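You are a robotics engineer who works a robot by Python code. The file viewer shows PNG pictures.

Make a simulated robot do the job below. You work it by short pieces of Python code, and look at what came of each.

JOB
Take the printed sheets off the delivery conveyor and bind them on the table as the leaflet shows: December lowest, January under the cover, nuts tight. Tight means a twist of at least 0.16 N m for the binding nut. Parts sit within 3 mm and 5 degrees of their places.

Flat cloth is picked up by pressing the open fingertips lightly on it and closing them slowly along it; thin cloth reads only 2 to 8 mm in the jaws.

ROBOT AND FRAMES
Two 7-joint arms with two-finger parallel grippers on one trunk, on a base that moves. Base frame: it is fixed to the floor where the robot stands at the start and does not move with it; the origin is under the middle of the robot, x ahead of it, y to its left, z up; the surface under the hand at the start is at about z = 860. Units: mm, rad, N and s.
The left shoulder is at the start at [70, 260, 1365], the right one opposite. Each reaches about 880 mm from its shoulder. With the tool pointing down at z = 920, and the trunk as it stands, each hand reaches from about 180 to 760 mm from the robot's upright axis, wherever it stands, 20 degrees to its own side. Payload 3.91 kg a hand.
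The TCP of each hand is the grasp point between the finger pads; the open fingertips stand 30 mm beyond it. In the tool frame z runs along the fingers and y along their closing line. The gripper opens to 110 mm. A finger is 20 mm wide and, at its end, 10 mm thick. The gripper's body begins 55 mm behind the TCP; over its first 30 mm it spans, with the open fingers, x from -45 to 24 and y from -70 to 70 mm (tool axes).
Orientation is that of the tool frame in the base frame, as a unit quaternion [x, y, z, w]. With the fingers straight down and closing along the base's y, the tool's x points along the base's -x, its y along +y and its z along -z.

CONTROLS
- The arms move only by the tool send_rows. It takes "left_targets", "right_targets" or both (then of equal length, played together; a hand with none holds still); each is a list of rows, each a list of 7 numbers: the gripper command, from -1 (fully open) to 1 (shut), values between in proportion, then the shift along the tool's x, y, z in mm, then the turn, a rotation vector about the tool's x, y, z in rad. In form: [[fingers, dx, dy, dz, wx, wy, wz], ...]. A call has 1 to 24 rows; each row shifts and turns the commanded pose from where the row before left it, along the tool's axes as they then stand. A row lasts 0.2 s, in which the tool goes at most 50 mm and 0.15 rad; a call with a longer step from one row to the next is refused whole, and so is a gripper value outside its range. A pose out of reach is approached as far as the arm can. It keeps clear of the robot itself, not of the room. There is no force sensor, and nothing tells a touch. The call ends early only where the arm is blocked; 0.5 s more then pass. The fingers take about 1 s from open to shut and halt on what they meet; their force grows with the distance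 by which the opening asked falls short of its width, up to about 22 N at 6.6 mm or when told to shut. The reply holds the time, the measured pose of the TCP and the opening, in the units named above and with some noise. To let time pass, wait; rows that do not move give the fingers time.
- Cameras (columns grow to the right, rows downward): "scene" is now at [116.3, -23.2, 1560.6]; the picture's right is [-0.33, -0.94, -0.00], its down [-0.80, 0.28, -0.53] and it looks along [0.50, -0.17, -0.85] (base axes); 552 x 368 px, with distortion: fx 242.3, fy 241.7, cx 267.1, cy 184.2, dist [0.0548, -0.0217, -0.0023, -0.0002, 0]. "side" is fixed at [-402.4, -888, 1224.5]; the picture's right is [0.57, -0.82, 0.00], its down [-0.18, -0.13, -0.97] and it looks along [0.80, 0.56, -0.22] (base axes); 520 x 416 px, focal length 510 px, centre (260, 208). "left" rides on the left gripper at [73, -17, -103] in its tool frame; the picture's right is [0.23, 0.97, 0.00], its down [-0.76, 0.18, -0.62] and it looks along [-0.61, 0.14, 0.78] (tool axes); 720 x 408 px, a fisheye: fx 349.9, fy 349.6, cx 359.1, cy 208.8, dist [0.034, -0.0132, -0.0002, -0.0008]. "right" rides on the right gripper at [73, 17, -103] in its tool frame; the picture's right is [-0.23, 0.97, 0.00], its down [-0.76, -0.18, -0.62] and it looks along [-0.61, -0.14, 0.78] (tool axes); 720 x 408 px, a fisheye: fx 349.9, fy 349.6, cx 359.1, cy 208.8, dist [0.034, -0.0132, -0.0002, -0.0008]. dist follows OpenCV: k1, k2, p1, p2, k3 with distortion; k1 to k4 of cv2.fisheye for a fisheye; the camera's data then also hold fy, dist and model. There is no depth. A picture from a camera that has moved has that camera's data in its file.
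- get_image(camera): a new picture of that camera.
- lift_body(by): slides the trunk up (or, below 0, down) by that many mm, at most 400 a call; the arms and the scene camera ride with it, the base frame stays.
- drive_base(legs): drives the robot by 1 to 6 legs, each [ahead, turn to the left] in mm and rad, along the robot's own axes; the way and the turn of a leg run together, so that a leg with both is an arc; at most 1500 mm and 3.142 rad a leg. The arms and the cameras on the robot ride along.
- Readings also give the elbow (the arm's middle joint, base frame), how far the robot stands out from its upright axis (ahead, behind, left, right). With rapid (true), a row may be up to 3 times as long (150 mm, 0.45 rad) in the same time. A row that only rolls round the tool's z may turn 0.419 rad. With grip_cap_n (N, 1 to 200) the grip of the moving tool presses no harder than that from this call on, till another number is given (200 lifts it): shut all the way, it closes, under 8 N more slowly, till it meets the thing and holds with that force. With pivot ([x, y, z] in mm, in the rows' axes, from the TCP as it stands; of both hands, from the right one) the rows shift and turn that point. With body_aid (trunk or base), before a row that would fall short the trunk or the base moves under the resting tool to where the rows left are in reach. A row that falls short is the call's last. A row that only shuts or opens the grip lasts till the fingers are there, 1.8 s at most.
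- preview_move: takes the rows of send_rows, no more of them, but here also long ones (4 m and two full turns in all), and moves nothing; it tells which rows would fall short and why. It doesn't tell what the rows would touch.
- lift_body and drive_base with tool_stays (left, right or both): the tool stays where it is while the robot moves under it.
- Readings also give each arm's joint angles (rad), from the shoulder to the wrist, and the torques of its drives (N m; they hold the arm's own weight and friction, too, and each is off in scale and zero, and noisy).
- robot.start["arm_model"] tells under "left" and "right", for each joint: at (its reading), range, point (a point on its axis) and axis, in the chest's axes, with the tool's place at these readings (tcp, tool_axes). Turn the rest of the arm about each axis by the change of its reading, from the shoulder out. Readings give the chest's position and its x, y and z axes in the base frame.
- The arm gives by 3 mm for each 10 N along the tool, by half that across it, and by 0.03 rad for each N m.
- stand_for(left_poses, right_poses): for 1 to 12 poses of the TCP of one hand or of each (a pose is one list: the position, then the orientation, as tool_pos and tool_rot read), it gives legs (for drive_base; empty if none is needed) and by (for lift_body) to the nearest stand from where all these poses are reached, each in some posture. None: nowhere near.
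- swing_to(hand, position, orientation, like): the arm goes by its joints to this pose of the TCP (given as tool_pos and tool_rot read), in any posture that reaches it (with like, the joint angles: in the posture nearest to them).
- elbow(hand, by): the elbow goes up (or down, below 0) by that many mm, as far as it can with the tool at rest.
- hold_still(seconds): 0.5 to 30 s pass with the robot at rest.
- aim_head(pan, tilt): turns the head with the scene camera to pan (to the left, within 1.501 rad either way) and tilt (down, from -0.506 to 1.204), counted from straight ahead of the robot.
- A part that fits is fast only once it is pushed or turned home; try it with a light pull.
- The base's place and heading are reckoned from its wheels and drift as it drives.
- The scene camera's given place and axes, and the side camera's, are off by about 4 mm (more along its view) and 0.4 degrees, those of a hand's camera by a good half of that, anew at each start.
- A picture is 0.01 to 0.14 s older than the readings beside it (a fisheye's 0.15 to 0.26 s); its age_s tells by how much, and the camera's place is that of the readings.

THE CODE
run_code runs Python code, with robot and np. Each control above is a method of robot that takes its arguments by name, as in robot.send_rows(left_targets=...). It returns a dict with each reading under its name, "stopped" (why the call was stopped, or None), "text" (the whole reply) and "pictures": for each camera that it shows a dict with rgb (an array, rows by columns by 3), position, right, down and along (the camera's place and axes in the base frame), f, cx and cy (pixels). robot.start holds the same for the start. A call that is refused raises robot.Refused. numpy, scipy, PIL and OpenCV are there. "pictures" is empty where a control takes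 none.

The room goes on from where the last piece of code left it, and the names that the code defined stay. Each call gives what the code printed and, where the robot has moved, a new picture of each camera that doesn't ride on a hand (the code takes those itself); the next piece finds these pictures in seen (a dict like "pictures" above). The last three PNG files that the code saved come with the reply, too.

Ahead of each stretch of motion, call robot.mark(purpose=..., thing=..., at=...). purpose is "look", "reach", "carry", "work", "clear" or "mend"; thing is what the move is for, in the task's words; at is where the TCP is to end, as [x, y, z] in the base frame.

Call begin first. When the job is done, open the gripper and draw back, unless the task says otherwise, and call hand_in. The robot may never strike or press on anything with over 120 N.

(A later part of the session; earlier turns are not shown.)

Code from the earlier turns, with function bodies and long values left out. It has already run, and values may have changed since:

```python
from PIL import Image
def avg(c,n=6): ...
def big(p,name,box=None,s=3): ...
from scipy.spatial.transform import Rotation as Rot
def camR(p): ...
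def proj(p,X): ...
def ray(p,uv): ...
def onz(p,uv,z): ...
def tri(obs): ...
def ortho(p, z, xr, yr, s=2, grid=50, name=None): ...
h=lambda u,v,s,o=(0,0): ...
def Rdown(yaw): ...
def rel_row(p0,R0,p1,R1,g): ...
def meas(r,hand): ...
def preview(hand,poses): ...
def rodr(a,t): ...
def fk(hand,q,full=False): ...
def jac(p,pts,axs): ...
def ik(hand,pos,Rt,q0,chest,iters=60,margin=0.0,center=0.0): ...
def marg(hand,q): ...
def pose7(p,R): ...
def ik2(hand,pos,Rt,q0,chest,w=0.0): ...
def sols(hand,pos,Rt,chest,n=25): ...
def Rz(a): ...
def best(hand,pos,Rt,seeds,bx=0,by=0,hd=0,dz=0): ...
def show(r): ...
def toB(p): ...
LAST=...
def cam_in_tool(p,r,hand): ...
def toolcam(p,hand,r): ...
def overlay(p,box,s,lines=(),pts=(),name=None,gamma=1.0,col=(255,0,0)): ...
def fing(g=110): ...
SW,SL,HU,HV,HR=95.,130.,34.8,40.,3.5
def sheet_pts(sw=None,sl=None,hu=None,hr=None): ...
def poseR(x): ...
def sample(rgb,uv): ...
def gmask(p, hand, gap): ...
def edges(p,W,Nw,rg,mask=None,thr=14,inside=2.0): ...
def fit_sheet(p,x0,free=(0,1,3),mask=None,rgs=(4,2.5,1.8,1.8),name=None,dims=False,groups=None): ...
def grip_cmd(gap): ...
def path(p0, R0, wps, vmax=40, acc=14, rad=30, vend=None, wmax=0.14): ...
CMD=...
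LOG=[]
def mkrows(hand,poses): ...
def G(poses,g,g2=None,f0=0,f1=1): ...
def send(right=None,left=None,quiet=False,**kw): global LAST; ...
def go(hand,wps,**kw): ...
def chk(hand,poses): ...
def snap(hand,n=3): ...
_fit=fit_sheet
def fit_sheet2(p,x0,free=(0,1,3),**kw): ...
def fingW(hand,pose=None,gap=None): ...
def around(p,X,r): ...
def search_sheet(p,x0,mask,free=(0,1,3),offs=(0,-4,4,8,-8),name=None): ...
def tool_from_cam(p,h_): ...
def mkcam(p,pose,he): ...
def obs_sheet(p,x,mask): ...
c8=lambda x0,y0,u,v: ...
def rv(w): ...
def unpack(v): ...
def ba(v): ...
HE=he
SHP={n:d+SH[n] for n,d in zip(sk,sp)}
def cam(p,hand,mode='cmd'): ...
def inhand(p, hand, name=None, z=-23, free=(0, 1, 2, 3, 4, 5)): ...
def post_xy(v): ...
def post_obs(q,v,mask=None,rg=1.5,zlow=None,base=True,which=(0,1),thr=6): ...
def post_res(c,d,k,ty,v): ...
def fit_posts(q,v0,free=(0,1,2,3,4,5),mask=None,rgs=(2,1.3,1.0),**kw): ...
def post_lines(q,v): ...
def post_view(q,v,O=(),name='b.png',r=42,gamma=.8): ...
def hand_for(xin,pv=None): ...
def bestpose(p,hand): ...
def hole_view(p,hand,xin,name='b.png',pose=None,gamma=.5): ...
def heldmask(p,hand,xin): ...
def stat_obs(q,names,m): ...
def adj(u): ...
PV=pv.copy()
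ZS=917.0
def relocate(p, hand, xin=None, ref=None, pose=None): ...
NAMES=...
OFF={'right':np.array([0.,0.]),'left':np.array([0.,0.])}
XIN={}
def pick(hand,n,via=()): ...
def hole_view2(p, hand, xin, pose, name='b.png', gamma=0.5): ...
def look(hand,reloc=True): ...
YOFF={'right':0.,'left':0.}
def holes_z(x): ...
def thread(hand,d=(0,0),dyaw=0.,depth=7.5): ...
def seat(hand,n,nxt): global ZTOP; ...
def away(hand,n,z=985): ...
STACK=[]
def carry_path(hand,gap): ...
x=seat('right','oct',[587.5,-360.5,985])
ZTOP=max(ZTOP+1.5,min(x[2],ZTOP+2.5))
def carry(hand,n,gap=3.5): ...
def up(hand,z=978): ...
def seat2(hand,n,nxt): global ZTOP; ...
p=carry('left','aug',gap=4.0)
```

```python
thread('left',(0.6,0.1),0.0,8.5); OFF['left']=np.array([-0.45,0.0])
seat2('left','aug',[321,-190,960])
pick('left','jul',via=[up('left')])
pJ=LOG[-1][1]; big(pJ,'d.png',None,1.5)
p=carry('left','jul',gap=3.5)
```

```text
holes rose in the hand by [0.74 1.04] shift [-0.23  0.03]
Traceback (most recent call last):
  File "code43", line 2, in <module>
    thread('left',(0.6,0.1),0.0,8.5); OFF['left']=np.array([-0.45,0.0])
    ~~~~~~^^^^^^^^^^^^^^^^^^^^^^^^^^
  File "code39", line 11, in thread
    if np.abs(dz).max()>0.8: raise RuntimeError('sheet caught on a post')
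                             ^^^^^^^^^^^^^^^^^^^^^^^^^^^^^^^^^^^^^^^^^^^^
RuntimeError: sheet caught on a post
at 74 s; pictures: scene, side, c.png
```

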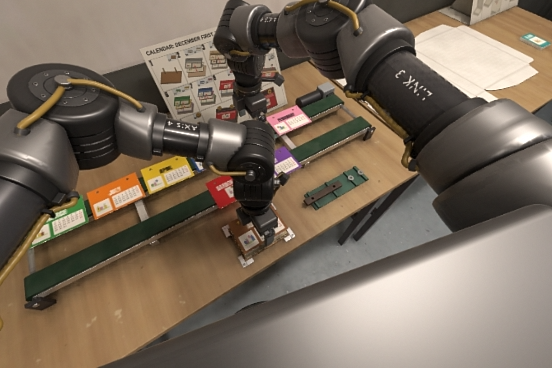

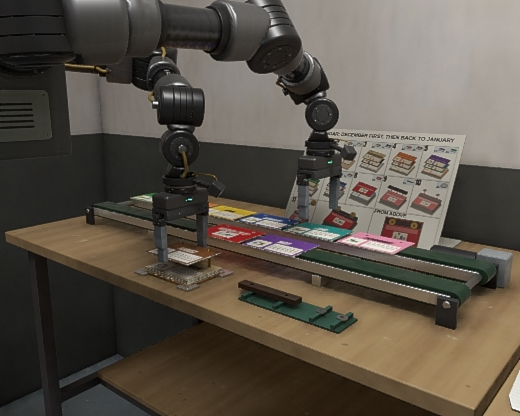

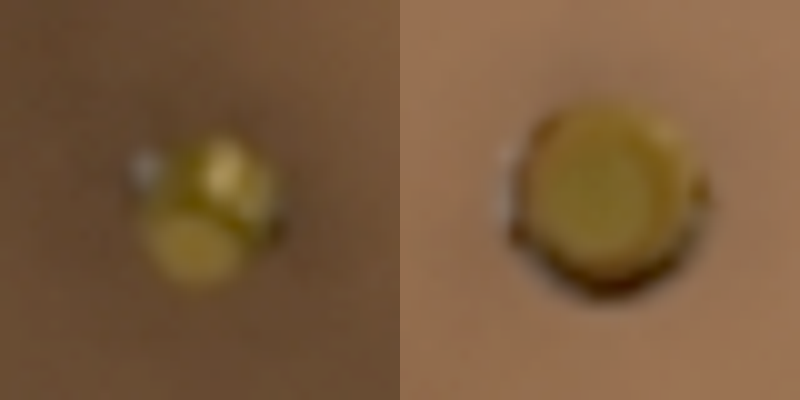

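```python
def thread(hand,d=(0,0),dyaw=0.,depth=7.5):
    t,R=CMD[hand]; R2=Rz(dyaw)@R; arm=Rz(PV[2])@[HU,0,0]; t2=t+np.r_[d,0]+arm-Rz(dyaw)@arm
    x0=XIN[hand]; zs=[0.8,2.5,5,depth] if np.linalg.norm(d)>0.25 else [2,5,depth]
    send(**{hand:[(t2-[0,0,z],R2,1.0) for z in zs]},quiet=True)
    p=snap(hand,3); x,info=inhand(p,hand,z=x0[2]); dz=holes_z(x)-holes_z(x0); print('holes rose in the hand by',dz,'shift',x[:2]-x0[:2])
    q=mkcam(p,(np.zeros(3),Rdown(-90)),HE[hand])
    Image.fromarray(np.hstack([overlay(q,around(q,poseR(x)@[HU,s_*HV,0]+x[:3],20),10,gamma=.6) for s_ in (1,-1)])).save('c.png')
    if np.abs(dz).max()>1.5: raise RuntimeError('sheet may be caught on a post')
OFF['left']=np.array([-0.45,0.0])
seat2('left','aug',[321,-190,960])
pick('left','jul',via=[up('left')])
pJ=LOG[-1][1]; big(pJ,'d.png',None,1.5)
p=carry('left','jul',gap=3.5)
```

```text
at the bottom, holes rose by [-0.11 -0.12]
aug lies at [ 321.25 -191.56  876.11] [-5.39  0.26 -0.08] stack was 873.8251995600951
left t=80.2 pos [625.9  66.2 940.8] err [ 0.35  0.51 -0.7 ] rot(mrad) [0.09 2.83 2.17] gap 109.9 q [ 1.6   0.44 -2.09  1.42 -1.07  0.1  -1.9 ] chest z 1323.6
before closing [ -0.5    1.12 -25.8 ] -0.24 score 87
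gap 94.6 in hand [ -0.35   1.1  -23.47] [-0.14 -0.29 -0.03] T:16/-0.02 B:20/-0.00 L:0/0.00 R:9/-0.00 l:24/-0.01 r:24/0.01 mad 0.09 holeoff [0.01 0.06] [0.04 0.  ]
left t=85.7 pos [ 319.4 -193.9  938.5] err [-1.11 -0.7   0.3 ] rot(mrad) [ 1.35 -1.48 -1.91] gap 94.1 q [ 1.5  -0.3  -1.97  1.63 -1.2  -0.09 -1.  ] chest z 1327.2
in hand [ -0.32   1.12 -23.47] [-0.19 -0.2   0.1 ]
relocate [ 0.63  0.06 -0.11 -0.2   1.32  0.64] n 85
true-cmd [-0.41 -0.5   0.37]
post-hole [0.9  0.53] gap 3.93
post-hole [0.76 0.54] gap 3.71
at 86 s; pictures: scene, side, a.png, d.png, b.png
```

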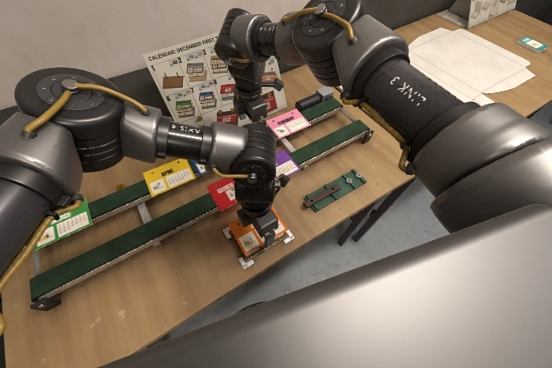

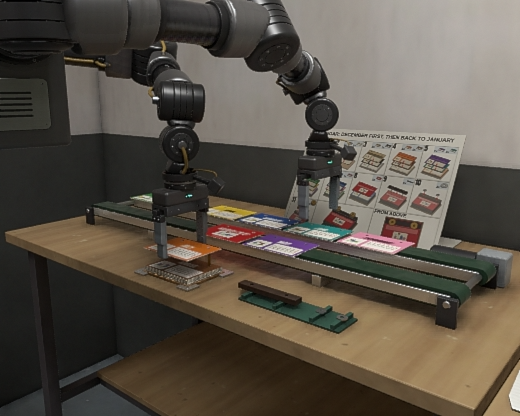

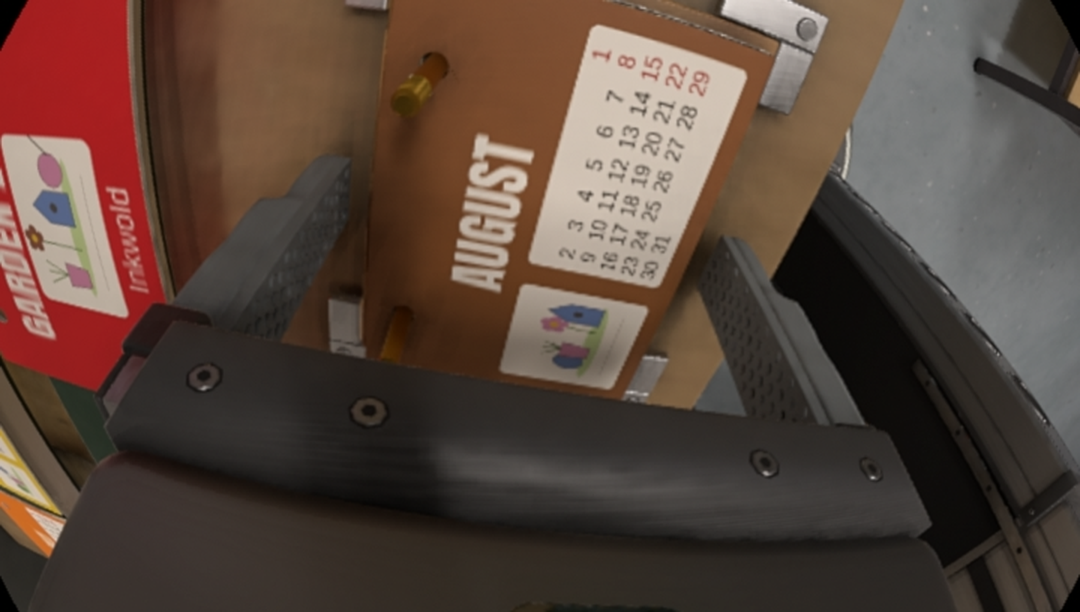

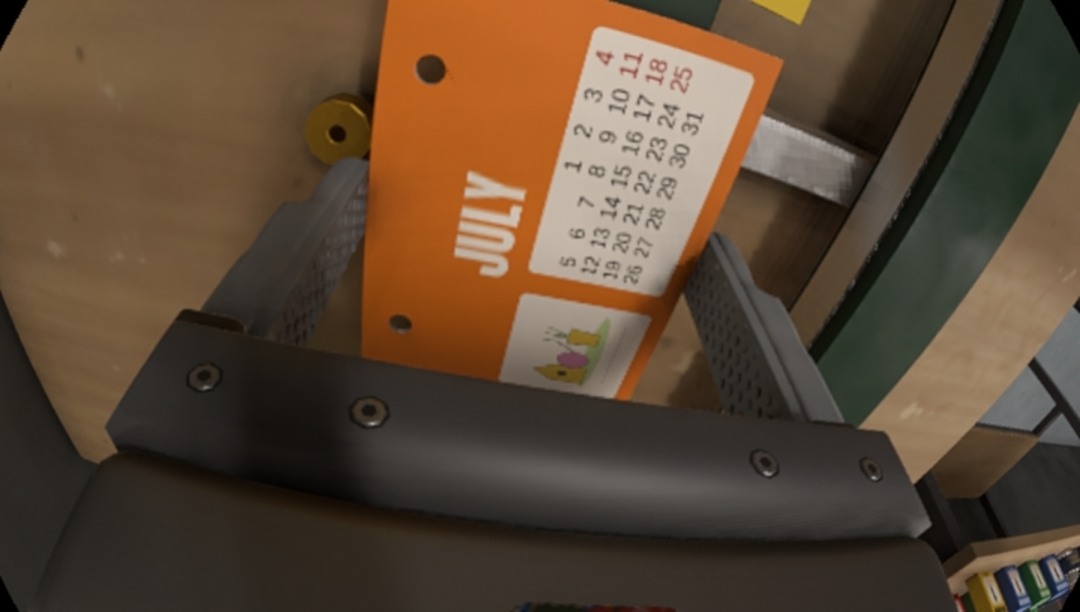

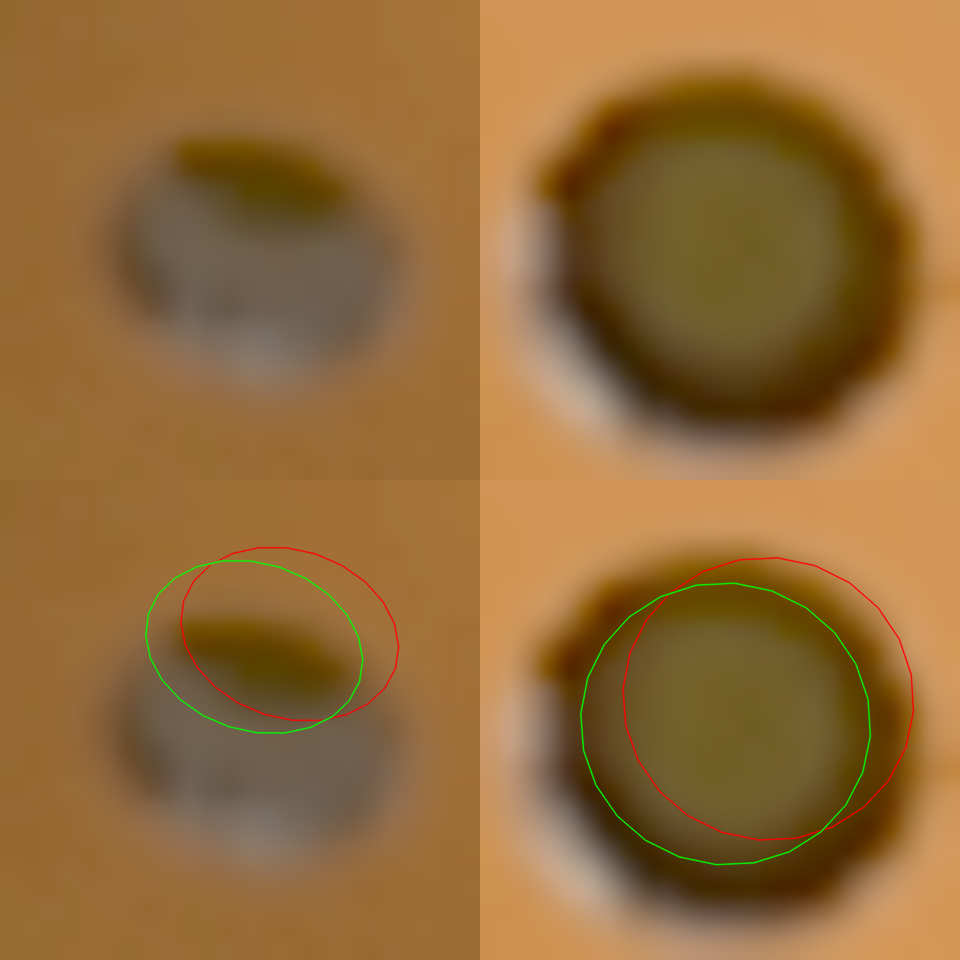

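```python
def away(hand,n,z=985):
    t,R=CMD[hand]; s=SHP[n]; pr=go(hand,[([t[0],t[1],z],R,30),([s[0],s[1],z],Rdown(-90+s[2]))],vmax=42,acc=12,vend=8)
    send(**{hand:G(pr+pr[-1:],-1)},quiet=True)
    p=snap(hand,3); q=mkcam(p,bestpose(p,hand),HE[hand])
    x,sc,info=search_sheet(q,[s[0],s[1],ZS,np.radians(s[2]),0,0],gmask(p,hand,110),offs=(0,-3,3),free=(0,1,2,3)); print(n,'seen at',x[:3],round(np.degrees(x[3]),2),'expected',s,'score',sc)
    if sc>60 and abs(x[2]-ZS)<3: SHP[n]=np.array([x[0],x[1],np.degrees(x[3])])
    return p
thread('left',(0.65,0.5),0.0,7.5); OFF['left']=np.array([-0.2,0.2])
seat2('left','jul',[612.8,-76.2,985])
pA=away('left','apr'); big(pA,'d.png',None,1.5)
pick('right','jun')
p=carry('right','jun',gap=3.3)
```

```text
holes rose in the hand by [-0.28  0.01] shift [ 0.01 -0.  ]
at the bottom, holes rose by [10.85  7.63]
Traceback (most recent call last):
  File "code45", line 10, in <module>
    seat2('left','jul',[612.8,-76.2,985])
    ~~~~~^^^^^^^^^^^^^^^^^^^^^^^^^^^^^^^^
  File "code42", line 9, in seat2
    x=seat(hand,n,nxt); ZTOP=max(ZTOP+1.5,min(x[2],ZTOP+2.5))
  File "code39", line 17, in seat
    if np.abs(dz).max()>2: big(p,'a.png',None,2); raise RuntimeError('sheet dragged')
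                                                  ^^^^^^^^^^^^^^^^^^^^^^^^^^^^^^^^^^^
RuntimeError: sheet dragged
at 89 s; pictures: scene, side, c.png, a.png
```

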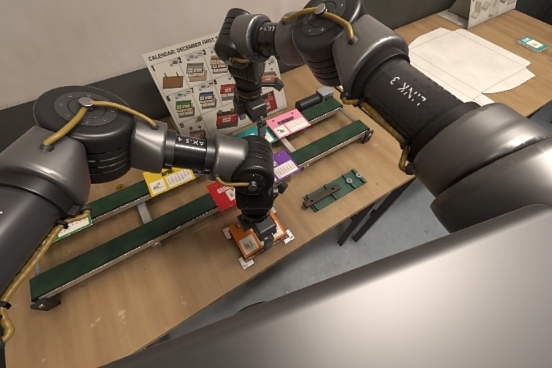

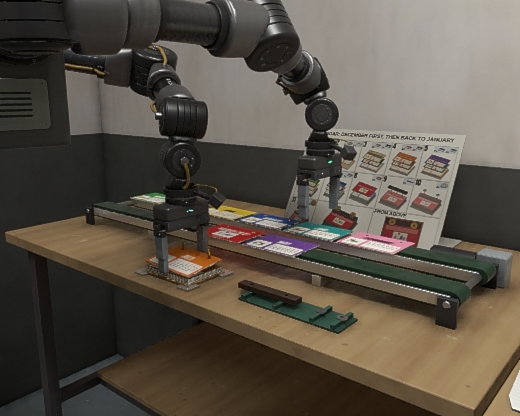

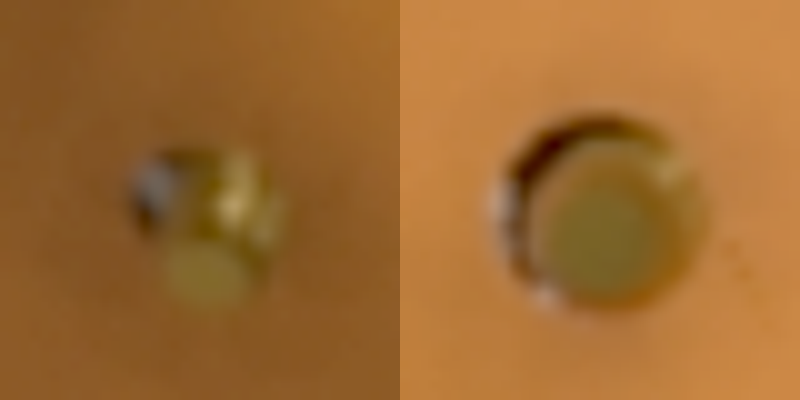

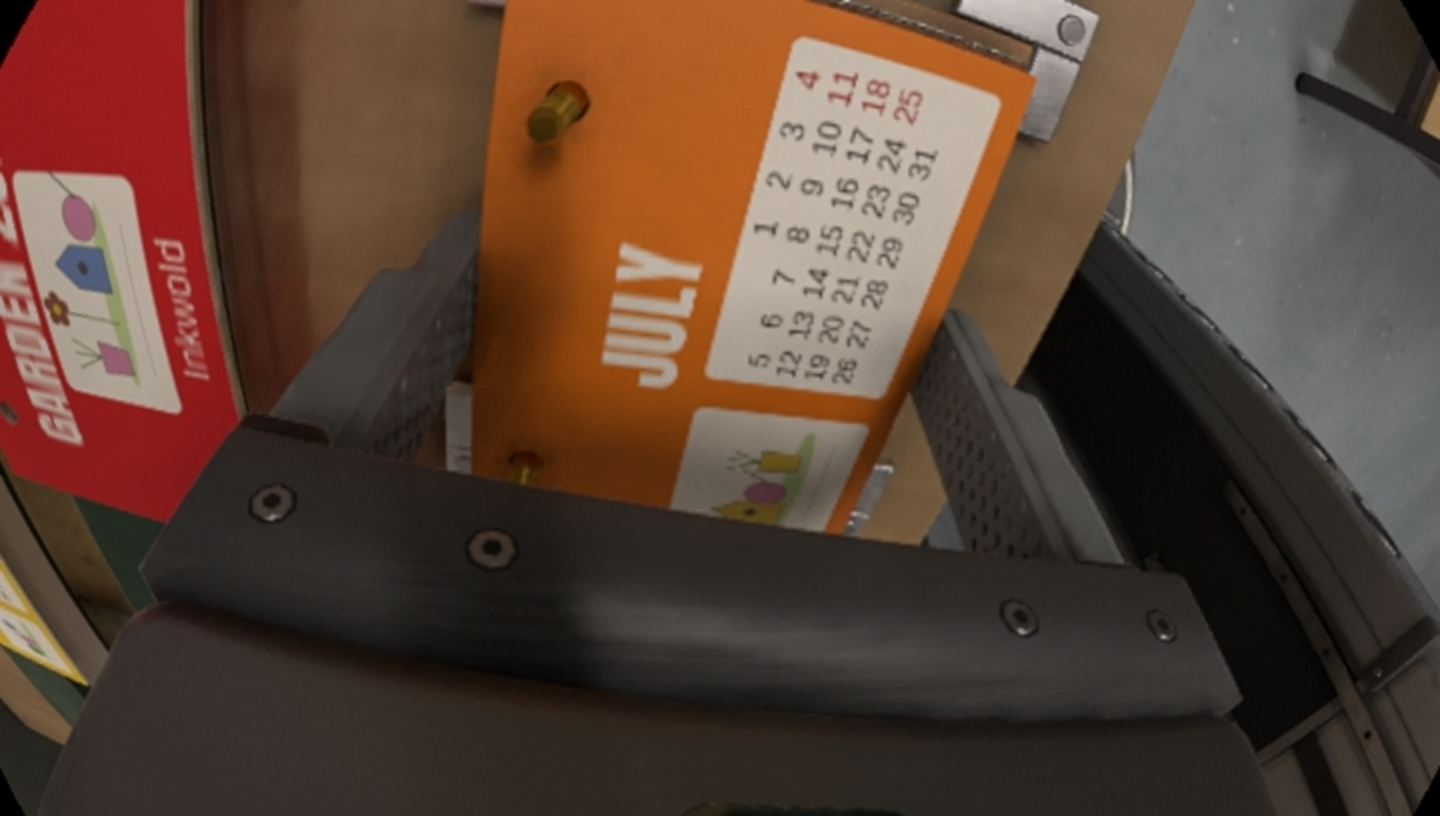

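```python
p=LOG[-1][1]; x,info=inhand(p,'left',z=-17); print(x[:3],np.degrees(x[3:]),info, p['gap'],p['read'][0]-p['cmd'][0],Rot.from_matrix(p['read'][1]@p['cmd'][1].T).as_rotvec()*1000, LAST['chest position'])
big(avg('side',4),'c.png',(130,215,250,305),10)
def release(hand,n,nxt):
    global ZTOP
    robot.mark(purpose='clear',thing=NAMES[n]+' sheet',at=[float(v) for v in nxt])
    send(**{hand:[(*CMD[hand],-1.0)]},quiet=True)
    p=snap(hand,4); q=mkcam(p,bestpose(p,hand),HE[hand]); m=gmask(p,hand,110)
    x,sc,info=search_sheet(q,[320.4,-192.2,ZTOP+1.8,PV[2],0,0],m,offs=(0,-2,2),free=(0,1,2,3)); x,info=_fit(q,x,free=range(6),mask=m,rgs=(1.5,1.5))
    print(n,'lies at',x[:3],np.degrees(x[3:]),'stack was',ZTOP,'score',sc); big(p,'a.png',None,1.5); STACK.append((n,hand,x))
    if abs(x[2]-ZTOP-2)>2 or np.abs(np.degrees(x[4:])).max()>1.5 or sc<60: raise RuntimeError('check the stack')
    ZTOP=max(ZTOP+1.5,min(x[2],ZTOP+2.5))
try: release('left','jul',[612.8,-76.2,985])
finally: big(avg('side',4),'d.png',(130,215,250,305),10)
```

```text
[ -0.88   0.59 -13.35] [-0.39 -1.2   0.76] T:12/-0.05 B:6/-0.02 L:0/0.00 R:9/-0.01 l:11/-0.07 r:23/-0.12 mad 0.11 holeoff [-0.06  0.55] [0.27 0.08] 93.6 [ 0.84 -0.5  -0.31] [-1.35  1.48 -1.91] [0.5, -1.4, 1327.2]
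jul lies at [ 321.33 -191.48  877.97] [-5.57  0.22  0.08] stack was 876.1073967812306 score 99
at 90 s; pictures: scene, side, c.png, a.png, d.png
```

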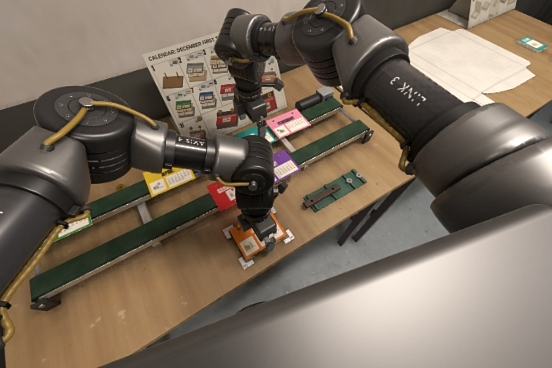

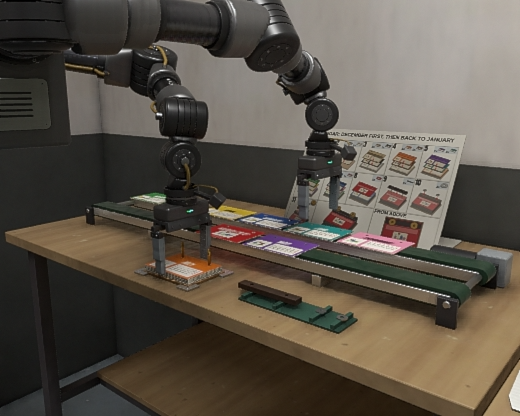

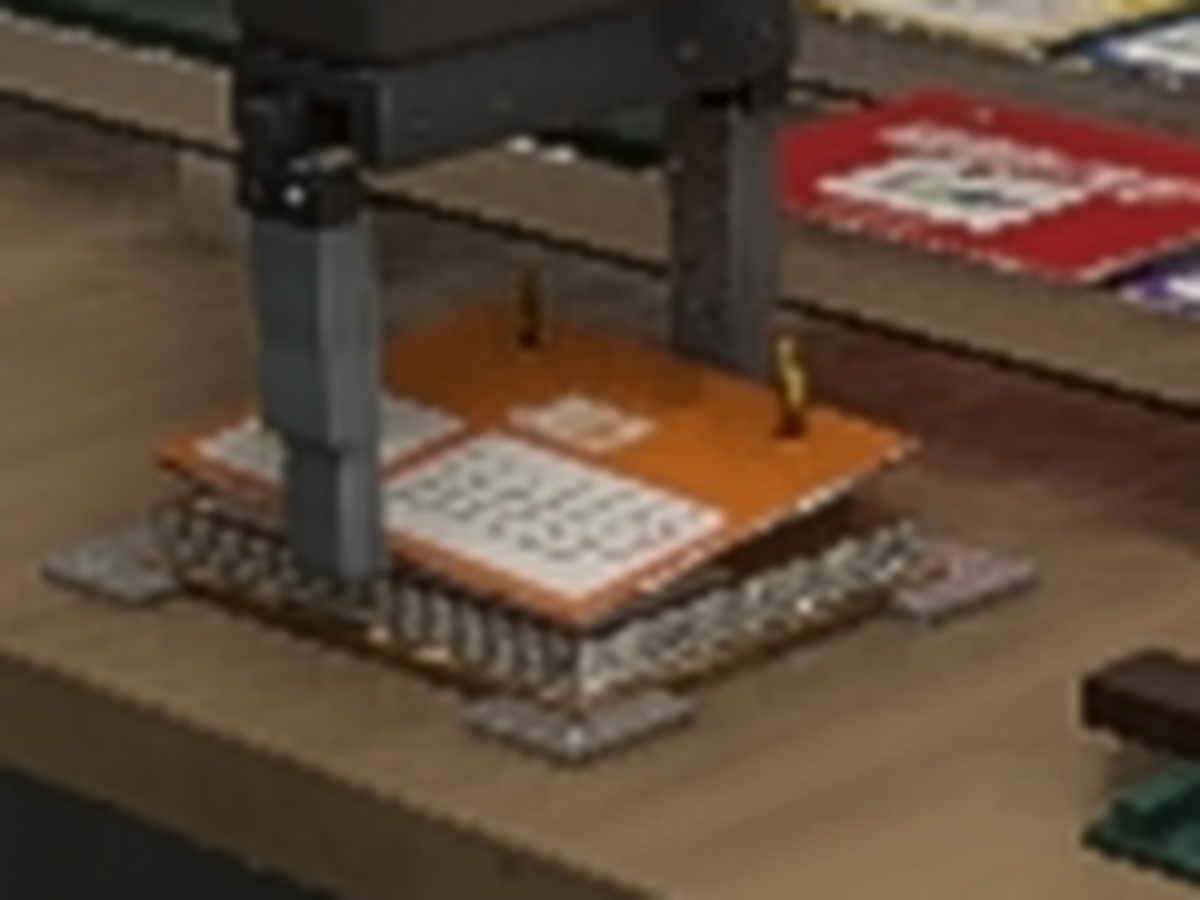

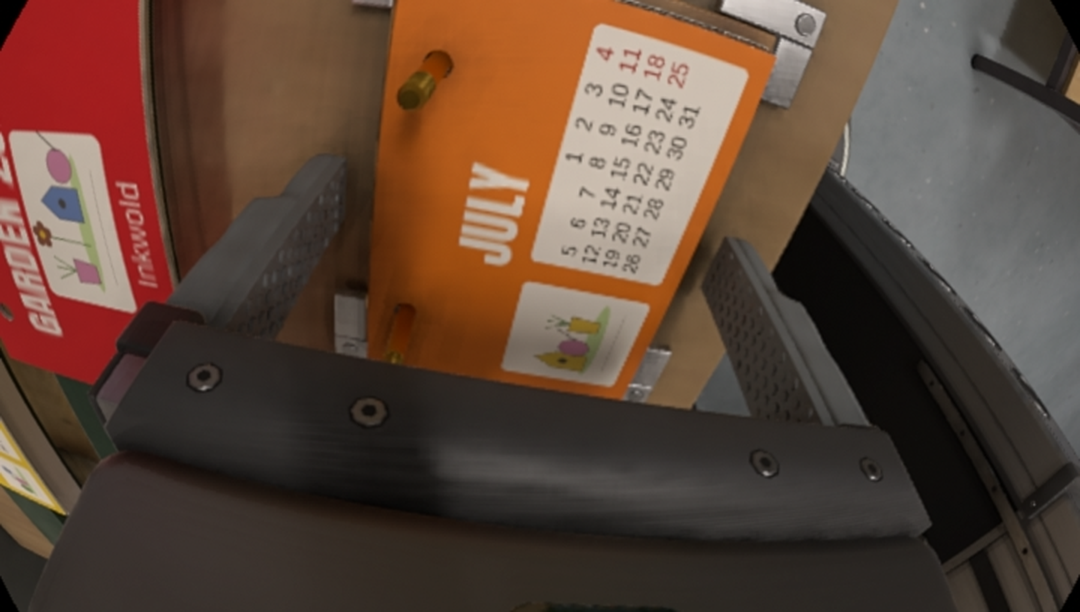

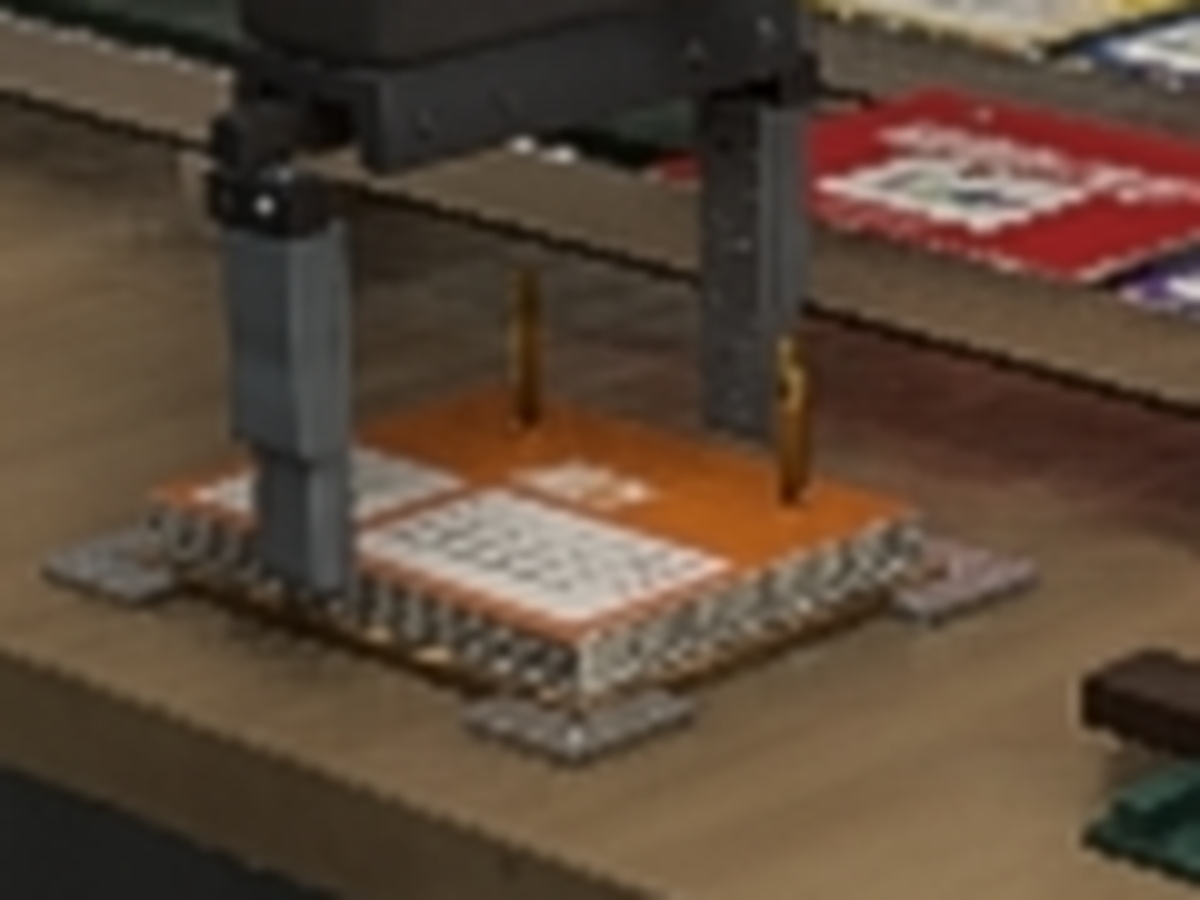

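```python
BOT={'left':np.array([-0.7,0.1]),'right':np.array([0.0,-0.4])}
def seat3(hand,n,nxt):
    t,R=CMD[hand]; xy=hand_for(XIN[hand],PV+[0,0,YOFF[hand],0,0,0])[0]+BOT[hand]; xy=t[:2]+np.clip(xy-t[:2],-0.8,0.8)
    send(**{hand:G(go(hand,[([xy[0],xy[1],ZTOP+31.8],R)],vmax=14,acc=5,vend=3.5),1.0)},quiet=True)
    p=snap(hand,1); x,info=inhand(p,hand,z=XIN[hand][2]); dz=holes_z(x)-holes_z(XIN[hand]); print('at the bottom, holes rose by',dz)
    if np.abs(dz).max()>2: big(p,'a.png',None,2); raise RuntimeError('sheet dragged')
    release(hand,n,nxt)
def pick(hand,n,via=()):
    s=SHP[n]; R=Rdown(-90+s[2]); robot.mark(purpose='reach',thing=NAMES[n]+' sheet',at=[float(s[0]),float(s[1]),941.5])
    t,_=CMD[hand]; wps=list(via)
    if via or t[2]>990: wps.append(([s[0],s[1],978],R,22))
    send(**{hand:G(go(hand,wps+[([s[0],s[1],941.5],R)],vmax=40,acc=11,vend=4),-1)})
    p=snap(hand,2); q=mkcam(p,(np.zeros(3),Rdown(-90)),HE[hand])
    x,sc,info=search_sheet(q,[0,0,-24.5,0,0,0],gmask(p,hand,110),offs=(0,-3,3),free=(0,1,2,3)); print('before closing',x[:3],round(np.degrees(x[3]),2),'score',sc)
    if sc<50 or abs(x[0])>5 or abs(x[1])>6 or not -28<x[2]<-21: big(p,'a.png',None,2); raise RuntimeError('check the grasp')
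    send(**{hand:[(*CMD[hand],1.0)]},grip_cap_n=15,quiet=True)
    p=snap(hand,3); XIN[hand],info=inhand(p,hand); print('gap',p['gap'],'in hand',XIN[hand][:3],np.degrees(XIN[hand][3:]),info); PICK[n]=p
    if not 92.5<p['gap']<96: raise RuntimeError('bad grip')
PICK={'jul':pJ}
pA=away('left','apr'); big(pA,'d.png',None,1.5)
pick('right','jun')
p=carry('right','jun',gap=3.3)
```

```text
apr seen at [613.03 -74.82 916.12] -7.09 expected [612.83 -76.15  -6.83] score 126
right t=94.3 pos [ 589.1 -358.9  939.7] err [ 1.12  1.19 -1.8 ] rot(mrad) [-1.35  1.47 -3.83] gap 109.7 q [ 1.51 -0.02 -2.25  0.64 -1.07  0.48  0.58] chest z 1327.2
before closing [ -1.13  -0.46 -24.53] 0.21 score 112
gap 94.2 in hand [  0.13  -0.41 -23.1 ] [0.03 0.43 0.27] T:21/-0.00 B:17/-0.01 L:0/0.00 R:10/0.00 l:24/-0.09 r:24/0.01 mad 0.09 holeoff [0.06 0.1 ] [-0.05 -0.03]
right t=99.3 pos [ 320.3 -191.6  937.9] err [-0.12  0.64 -0.17] rot(mrad) [-1.35  1.48 -2.6 ] gap 94.2 q [ 1.52  0.14 -2.01  2.08 -1.2  -0.26  1.7 ] chest z 1326.2
in hand [  0.31  -0.2  -22.98] [0.01 1.06 0.27]
relocate [ 0.51  0.55  0.43 -4.14 -0.25  4.26] n 118
true-cmd [-0.01  0.89  0.16]
post-hole [ 0.17 -0.39] gap 3.19
post-hole [-0.1  -0.37] gap 3.19
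at 99 s; pictures: scene, side, d.png, b.png
```

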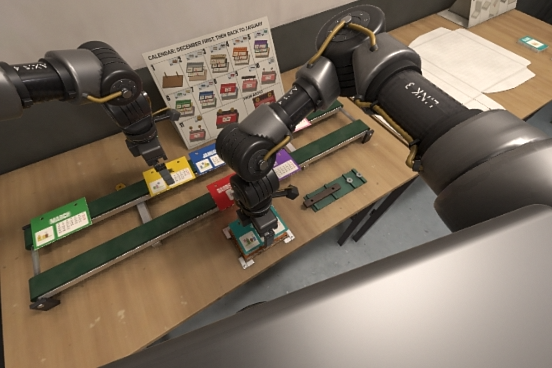

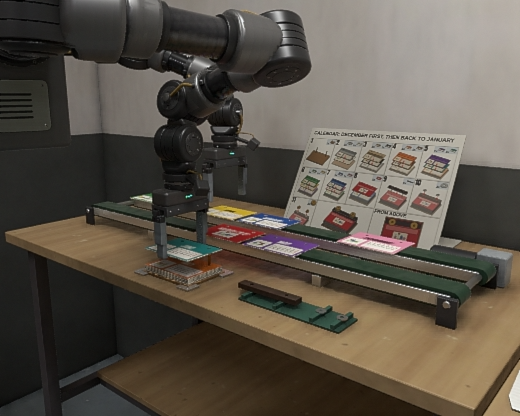

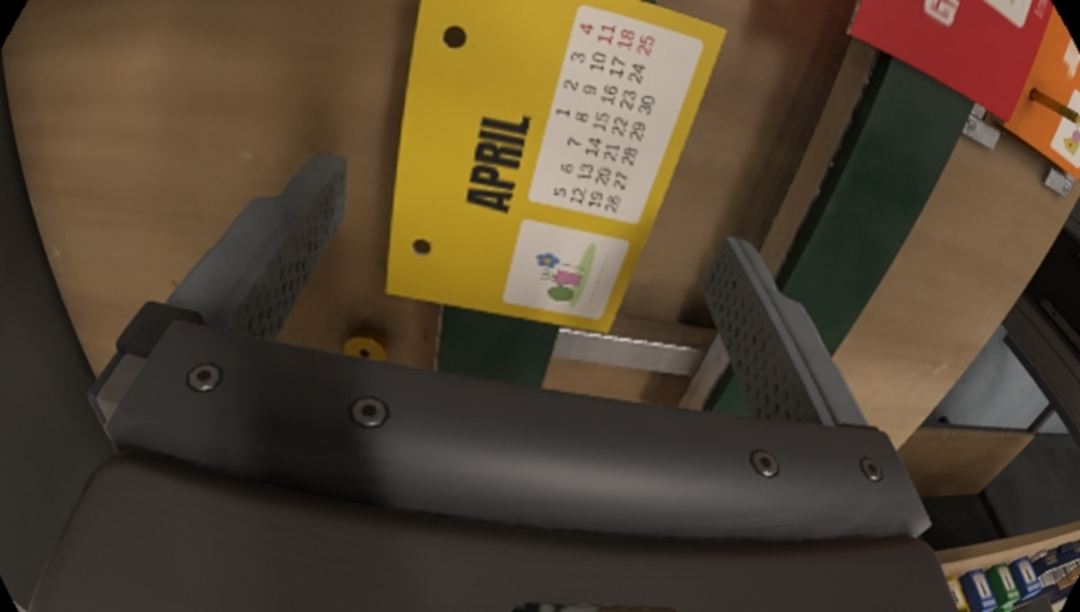

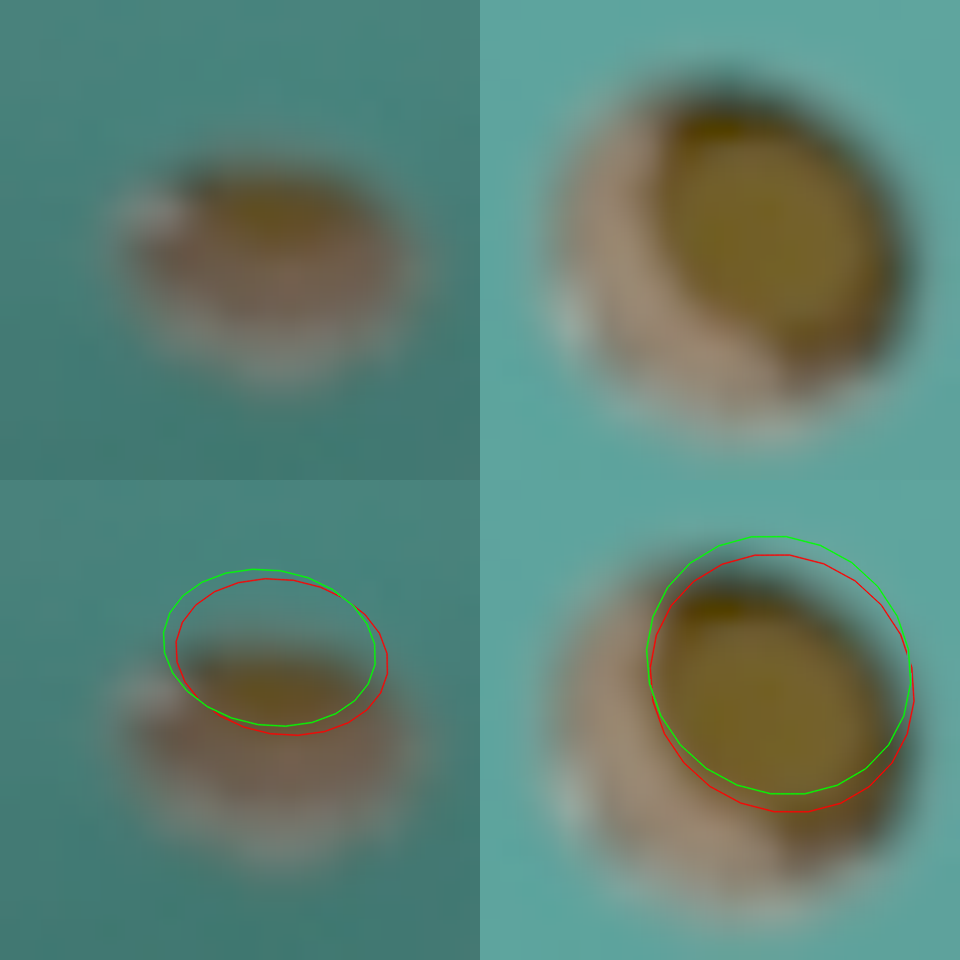

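```python
thread('right',(0,0),0.0,7)
seat3('right','jun',[320,-192,960])
pick('right','may',via=[up('right')])
p=carry('right','may',gap=3.3)
```

```text
holes rose in the hand by [-0.22 -0.08] shift [0.12 0.04]
at the bottom, holes rose by [-2.67  4.03]
Traceback (most recent call last):
  File "code48", line 3, in <module>
    seat3('right','jun',[320,-192,960])
    ~~~~~^^^^^^^^^^^^^^^^^^^^^^^^^^^^^^
  File "code47", line 7, in seat3
    if np.abs(dz).max()>2: big(p,'a.png',None,2); raise RuntimeError('sheet dragged')
                                                  ^^^^^^^^^^^^^^^^^^^^^^^^^^^^^^^^^^^
RuntimeError: sheet dragged
at 102 s; pictures: scene, side, c.png, a.png
```

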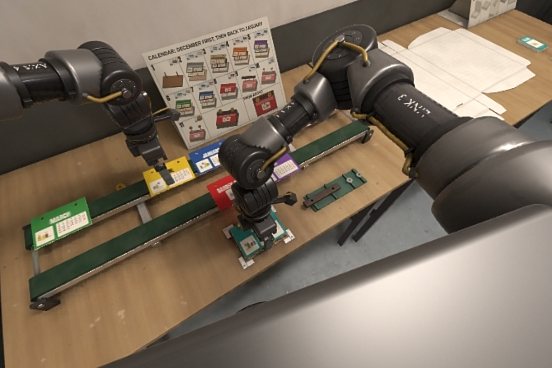

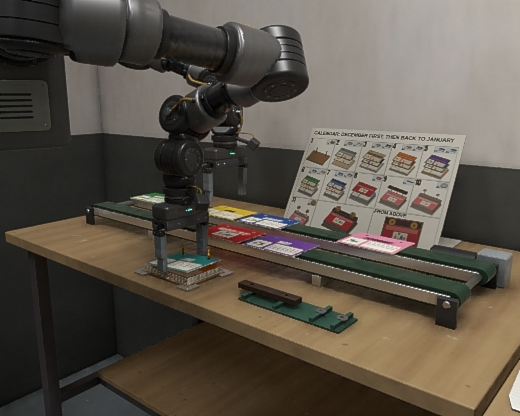

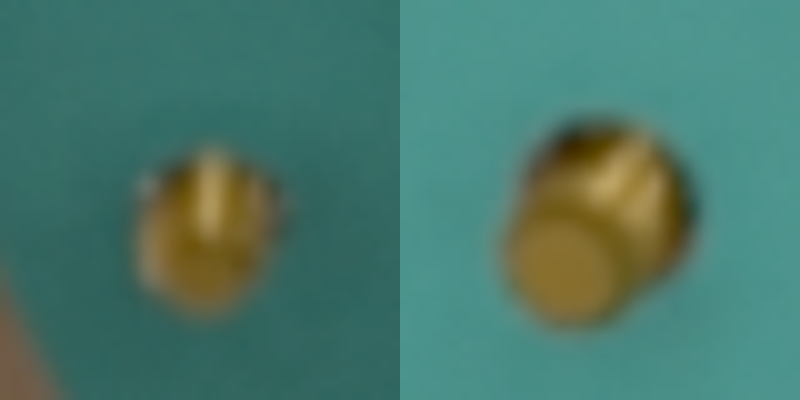

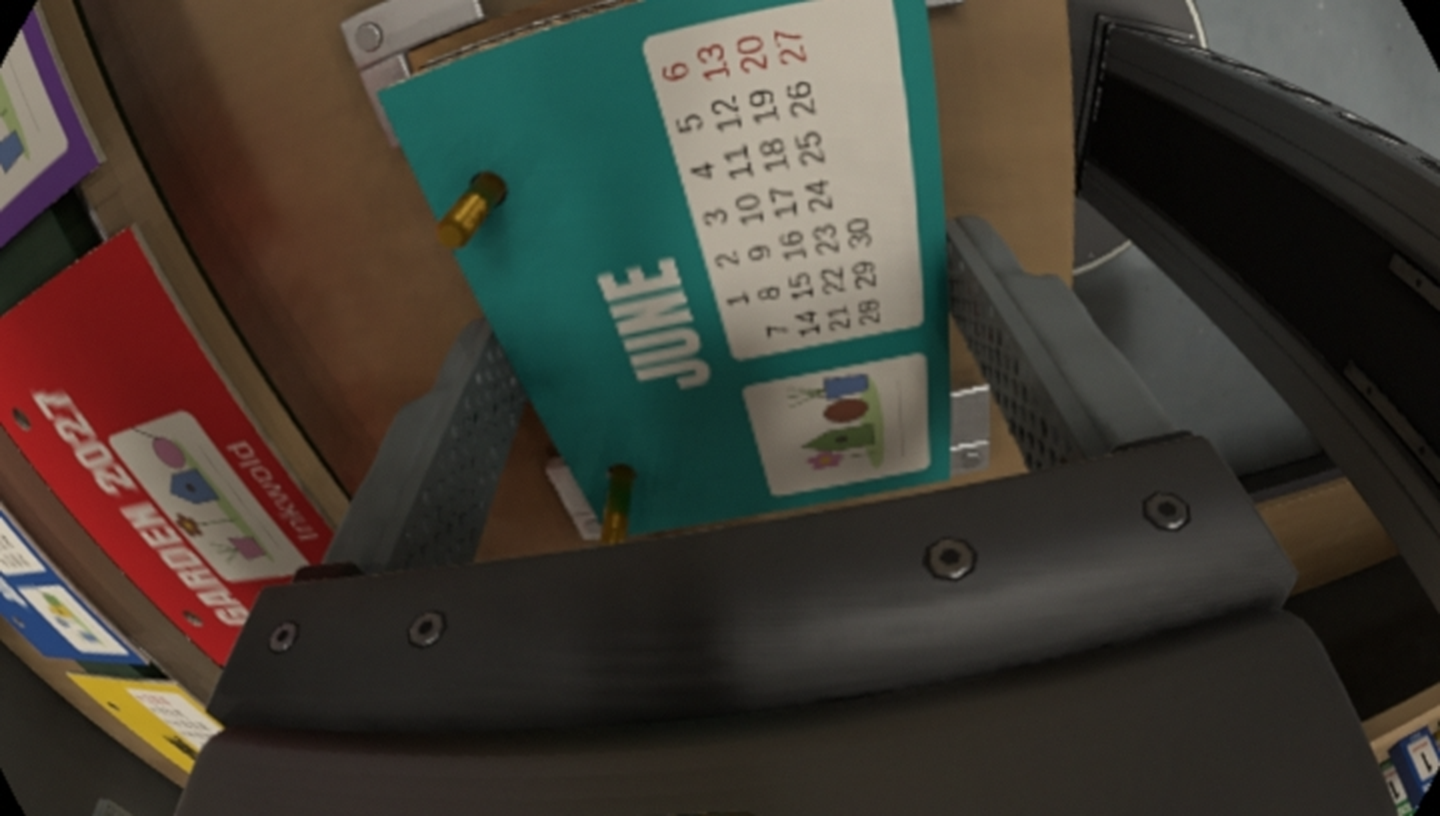

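```python
def seat3(hand,n,nxt):
    t,R=CMD[hand]; xy=hand_for(XIN[hand],PV+[0,0,YOFF[hand],0,0,0])[0]+BOT[hand]; xy=t[:2]+np.clip(xy-t[:2],-0.8,0.8)
    send(**{hand:G(go(hand,[([xy[0],xy[1],ZTOP+31.8],R)],vmax=10,acc=4,vend=3),1.0)},quiet=True)
    p=snap(hand,1); x,info=inhand(p,hand,z=XIN[hand][2]); dz=holes_z(x)-holes_z(XIN[hand]); print('at the bottom, holes rose by',dz)
    if np.abs(dz).max()>8: big(p,'a.png',None,2); raise RuntimeError('sheet dragged')
    release(hand,n,nxt)
release('right','jun',[320,-192,960])
pick('right','may',via=[up('right')])
p=carry('right','may',gap=3.3)
```

```text
jun lies at [ 321.   -192.11  879.46] [-5.61  0.6   0.09] stack was 877.9684867372539 score 102
right t=105.6 pos [ 448.8 -348.7  940.1] err [ 0.53 -0.44 -1.4 ] rot(mrad) [-1.47 -1.35 -1.87] gap 110.2 q [ 1.59  0.39 -2.04  1.61 -1.11  0.    0.99] chest z 1317.3
before closing [ -1.89   1.47 -23.73] 0.0 score 105
gap 93.9 in hand [  0.1    1.38 -22.94] [-0.01  0.26  0.29] T:19/0.01 B:17/0.01 L:0/0.00 R:11/-0.09 l:20/-0.09 r:24/0.09 mad 0.09 holeoff [0.17 0.25] [-0.09 -0.12]
right t=110.3 pos [ 320.9 -194.9  937.8] err [ 0.62 -0.88 -0.01] rot(mrad) [2.96 2.69 3.9 ] gap 93.9 q [ 1.54  0.15 -1.99  2.11 -1.21 -0.24  1.7 ] chest z 1311.8
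in hand [  0.3    1.45 -22.72] [-0.06  0.89  0.29]
relocate [-0.2   0.45 -0.37 -2.28 -0.53 -0.48] n 117
true-cmd [ 0.15 -0.31 -0.59]
post-hole [0.08 0.79] gap 2.68
post-hole [-0.25  0.82] gap 2.22
at 110 s; pictures: scene, side, a.png, b.png
```

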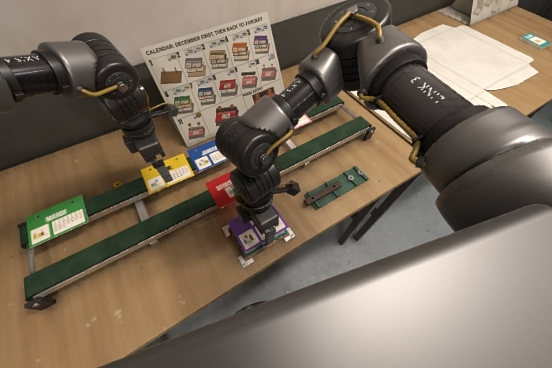

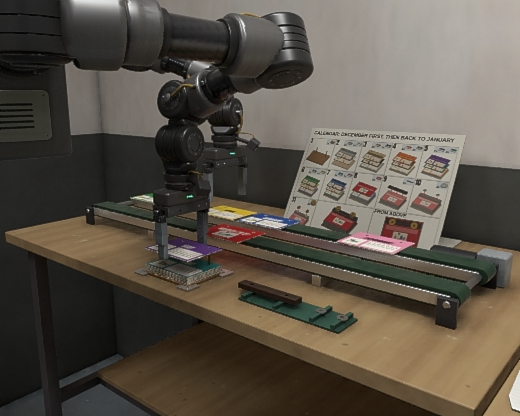

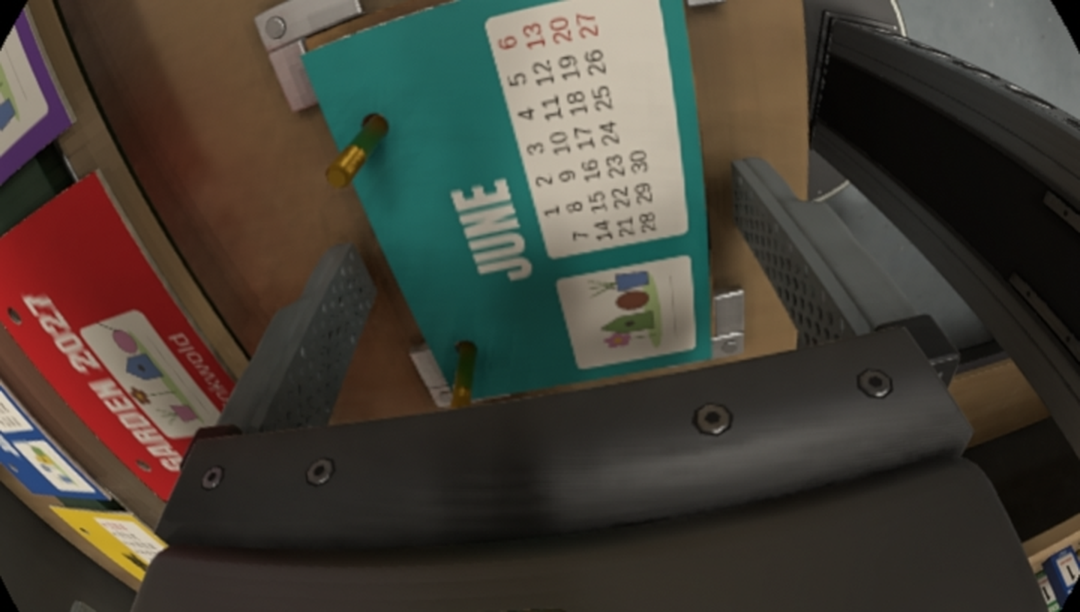

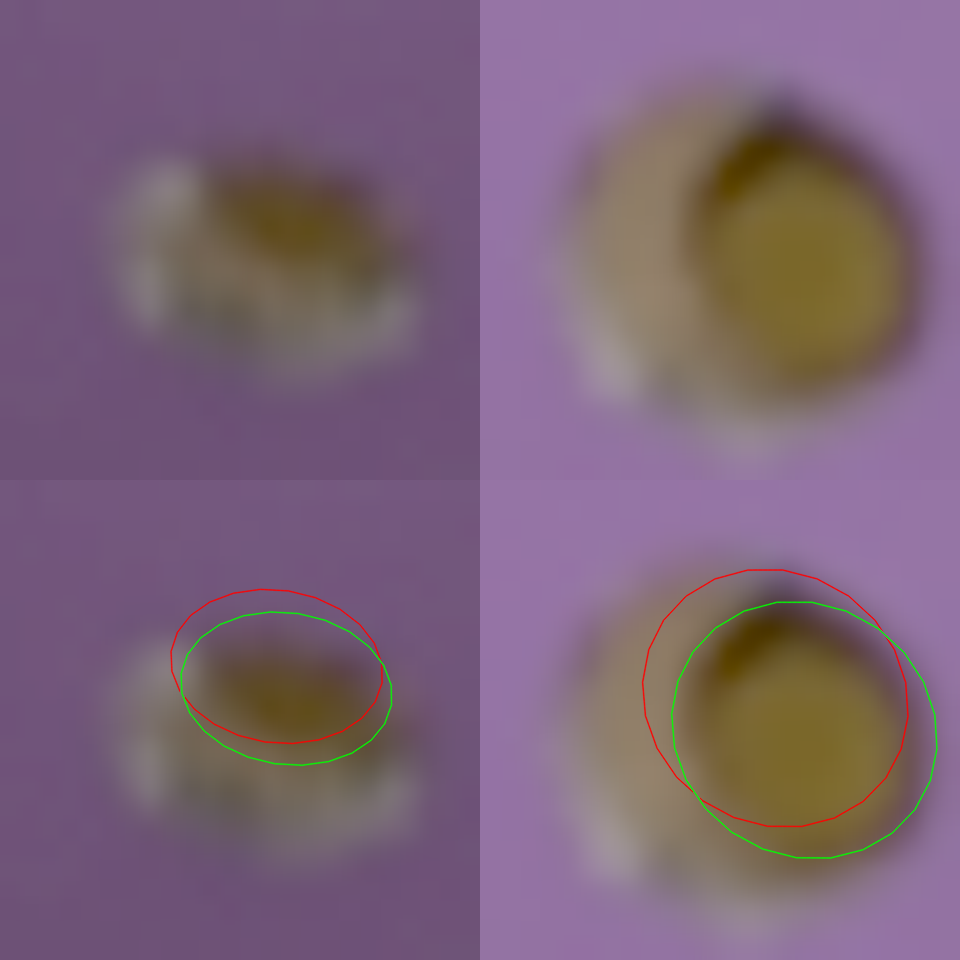

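```python
def thread(hand,d=(0,0),dyaw=0.,depth=7.5):
    t,R=CMD[hand]; R2=Rz(dyaw)@R; arm=Rz(PV[2])@[HU,0,0]; t2=t+np.r_[d,0]+arm-Rz(dyaw)@arm
    x0=XIN[hand]; zs=[0.3,1.8,4,depth] if np.linalg.norm(d)>0.25 else [1.5,4,depth]
    send(**{hand:[(t2-[0,0,z],R2,1.0) for z in zs]},quiet=True)
    p=snap(hand,3); x,info=inhand(p,hand,z=x0[2]); dz=holes_z(x)-holes_z(x0); print('holes rose in the hand by',dz,'shift',x[:2]-x0[:2])
    q=mkcam(p,(np.zeros(3),Rdown(-90)),HE[hand])
    Image.fromarray(np.hstack([overlay(q,around(q,poseR(x)@[HU,s_*HV,0]+x[:3],20),10,gamma=.6) for s_ in (1,-1)])).save('c.png')
    if np.abs(dz).max()>1.5: raise RuntimeError('sheet may be caught on a post')
thread('right',(-0.2,0.85),0.0,6.5); OFF['right']=np.array([-0.25,-0.3])
seat3('right','may',[574,-502.8,985])
pF=away('right','feb'); big(pF,'d.png',None,1.5)
pick('left','apr')
p=carry('left','apr',gap=3.5)
```

```text
holes rose in the hand by [0.18 0.06] shift [0.01 0.09]
at the bottom, holes rose by [-0.3   0.24]
may lies at [ 320.57 -193.03  881.9 ] [-5.18  1.09  0.12] stack was 879.4684867372539 score 101
feb seen at [ 574.   -503.79  915.88] -7.06 expected [ 574.   -502.75   -7.13] score 135
left t=118.4 pos [612.8 -73.4 940.7] err [-0.23  1.42 -0.8 ] rot(mrad) [ 1.15 -4.32  4.94] gap 109.8 q [ 1.58  0.09 -2.1   1.15 -1.09  0.22 -1.84] chest z 1316.0
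before closing [ -0.89  -1.53 -25.17] -0.32 score 102
gap 94.3 in hand [ -0.29  -1.63 -24.34] [ 0.09  0.31 -0.1 ] T:16/-0.01 B:21/-0.02 L:0/0.00 R:7/0.01 l:24/0.05 r:24/-0.05 mad 0.07 holeoff [0.05 0.01] [0.01 0.01]
left t=123.5 pos [ 320.6 -190.   938.8] err [-0.34  0.28 -0.64] rot(mrad) [-2.7   2.96 -6.32] gap 94.3 q [ 1.55 -0.28 -1.96  1.68 -1.19 -0.06 -0.97] chest z 1311.6
in hand [ -0.29  -1.64 -24.33] [ 0.04  0.16 -0.01]
relocate [ 0.45 -0.24  1.16 -0.29  0.98  2.09] n 87
true-cmd [-0.31  0.31  0.53]
post-hole [ 0.61 -0.31] gap 3.9
post-hole [ 0.63 -0.31] gap 4.12
at 124 s; pictures: scene, side, a.png, d.png, b.png
```

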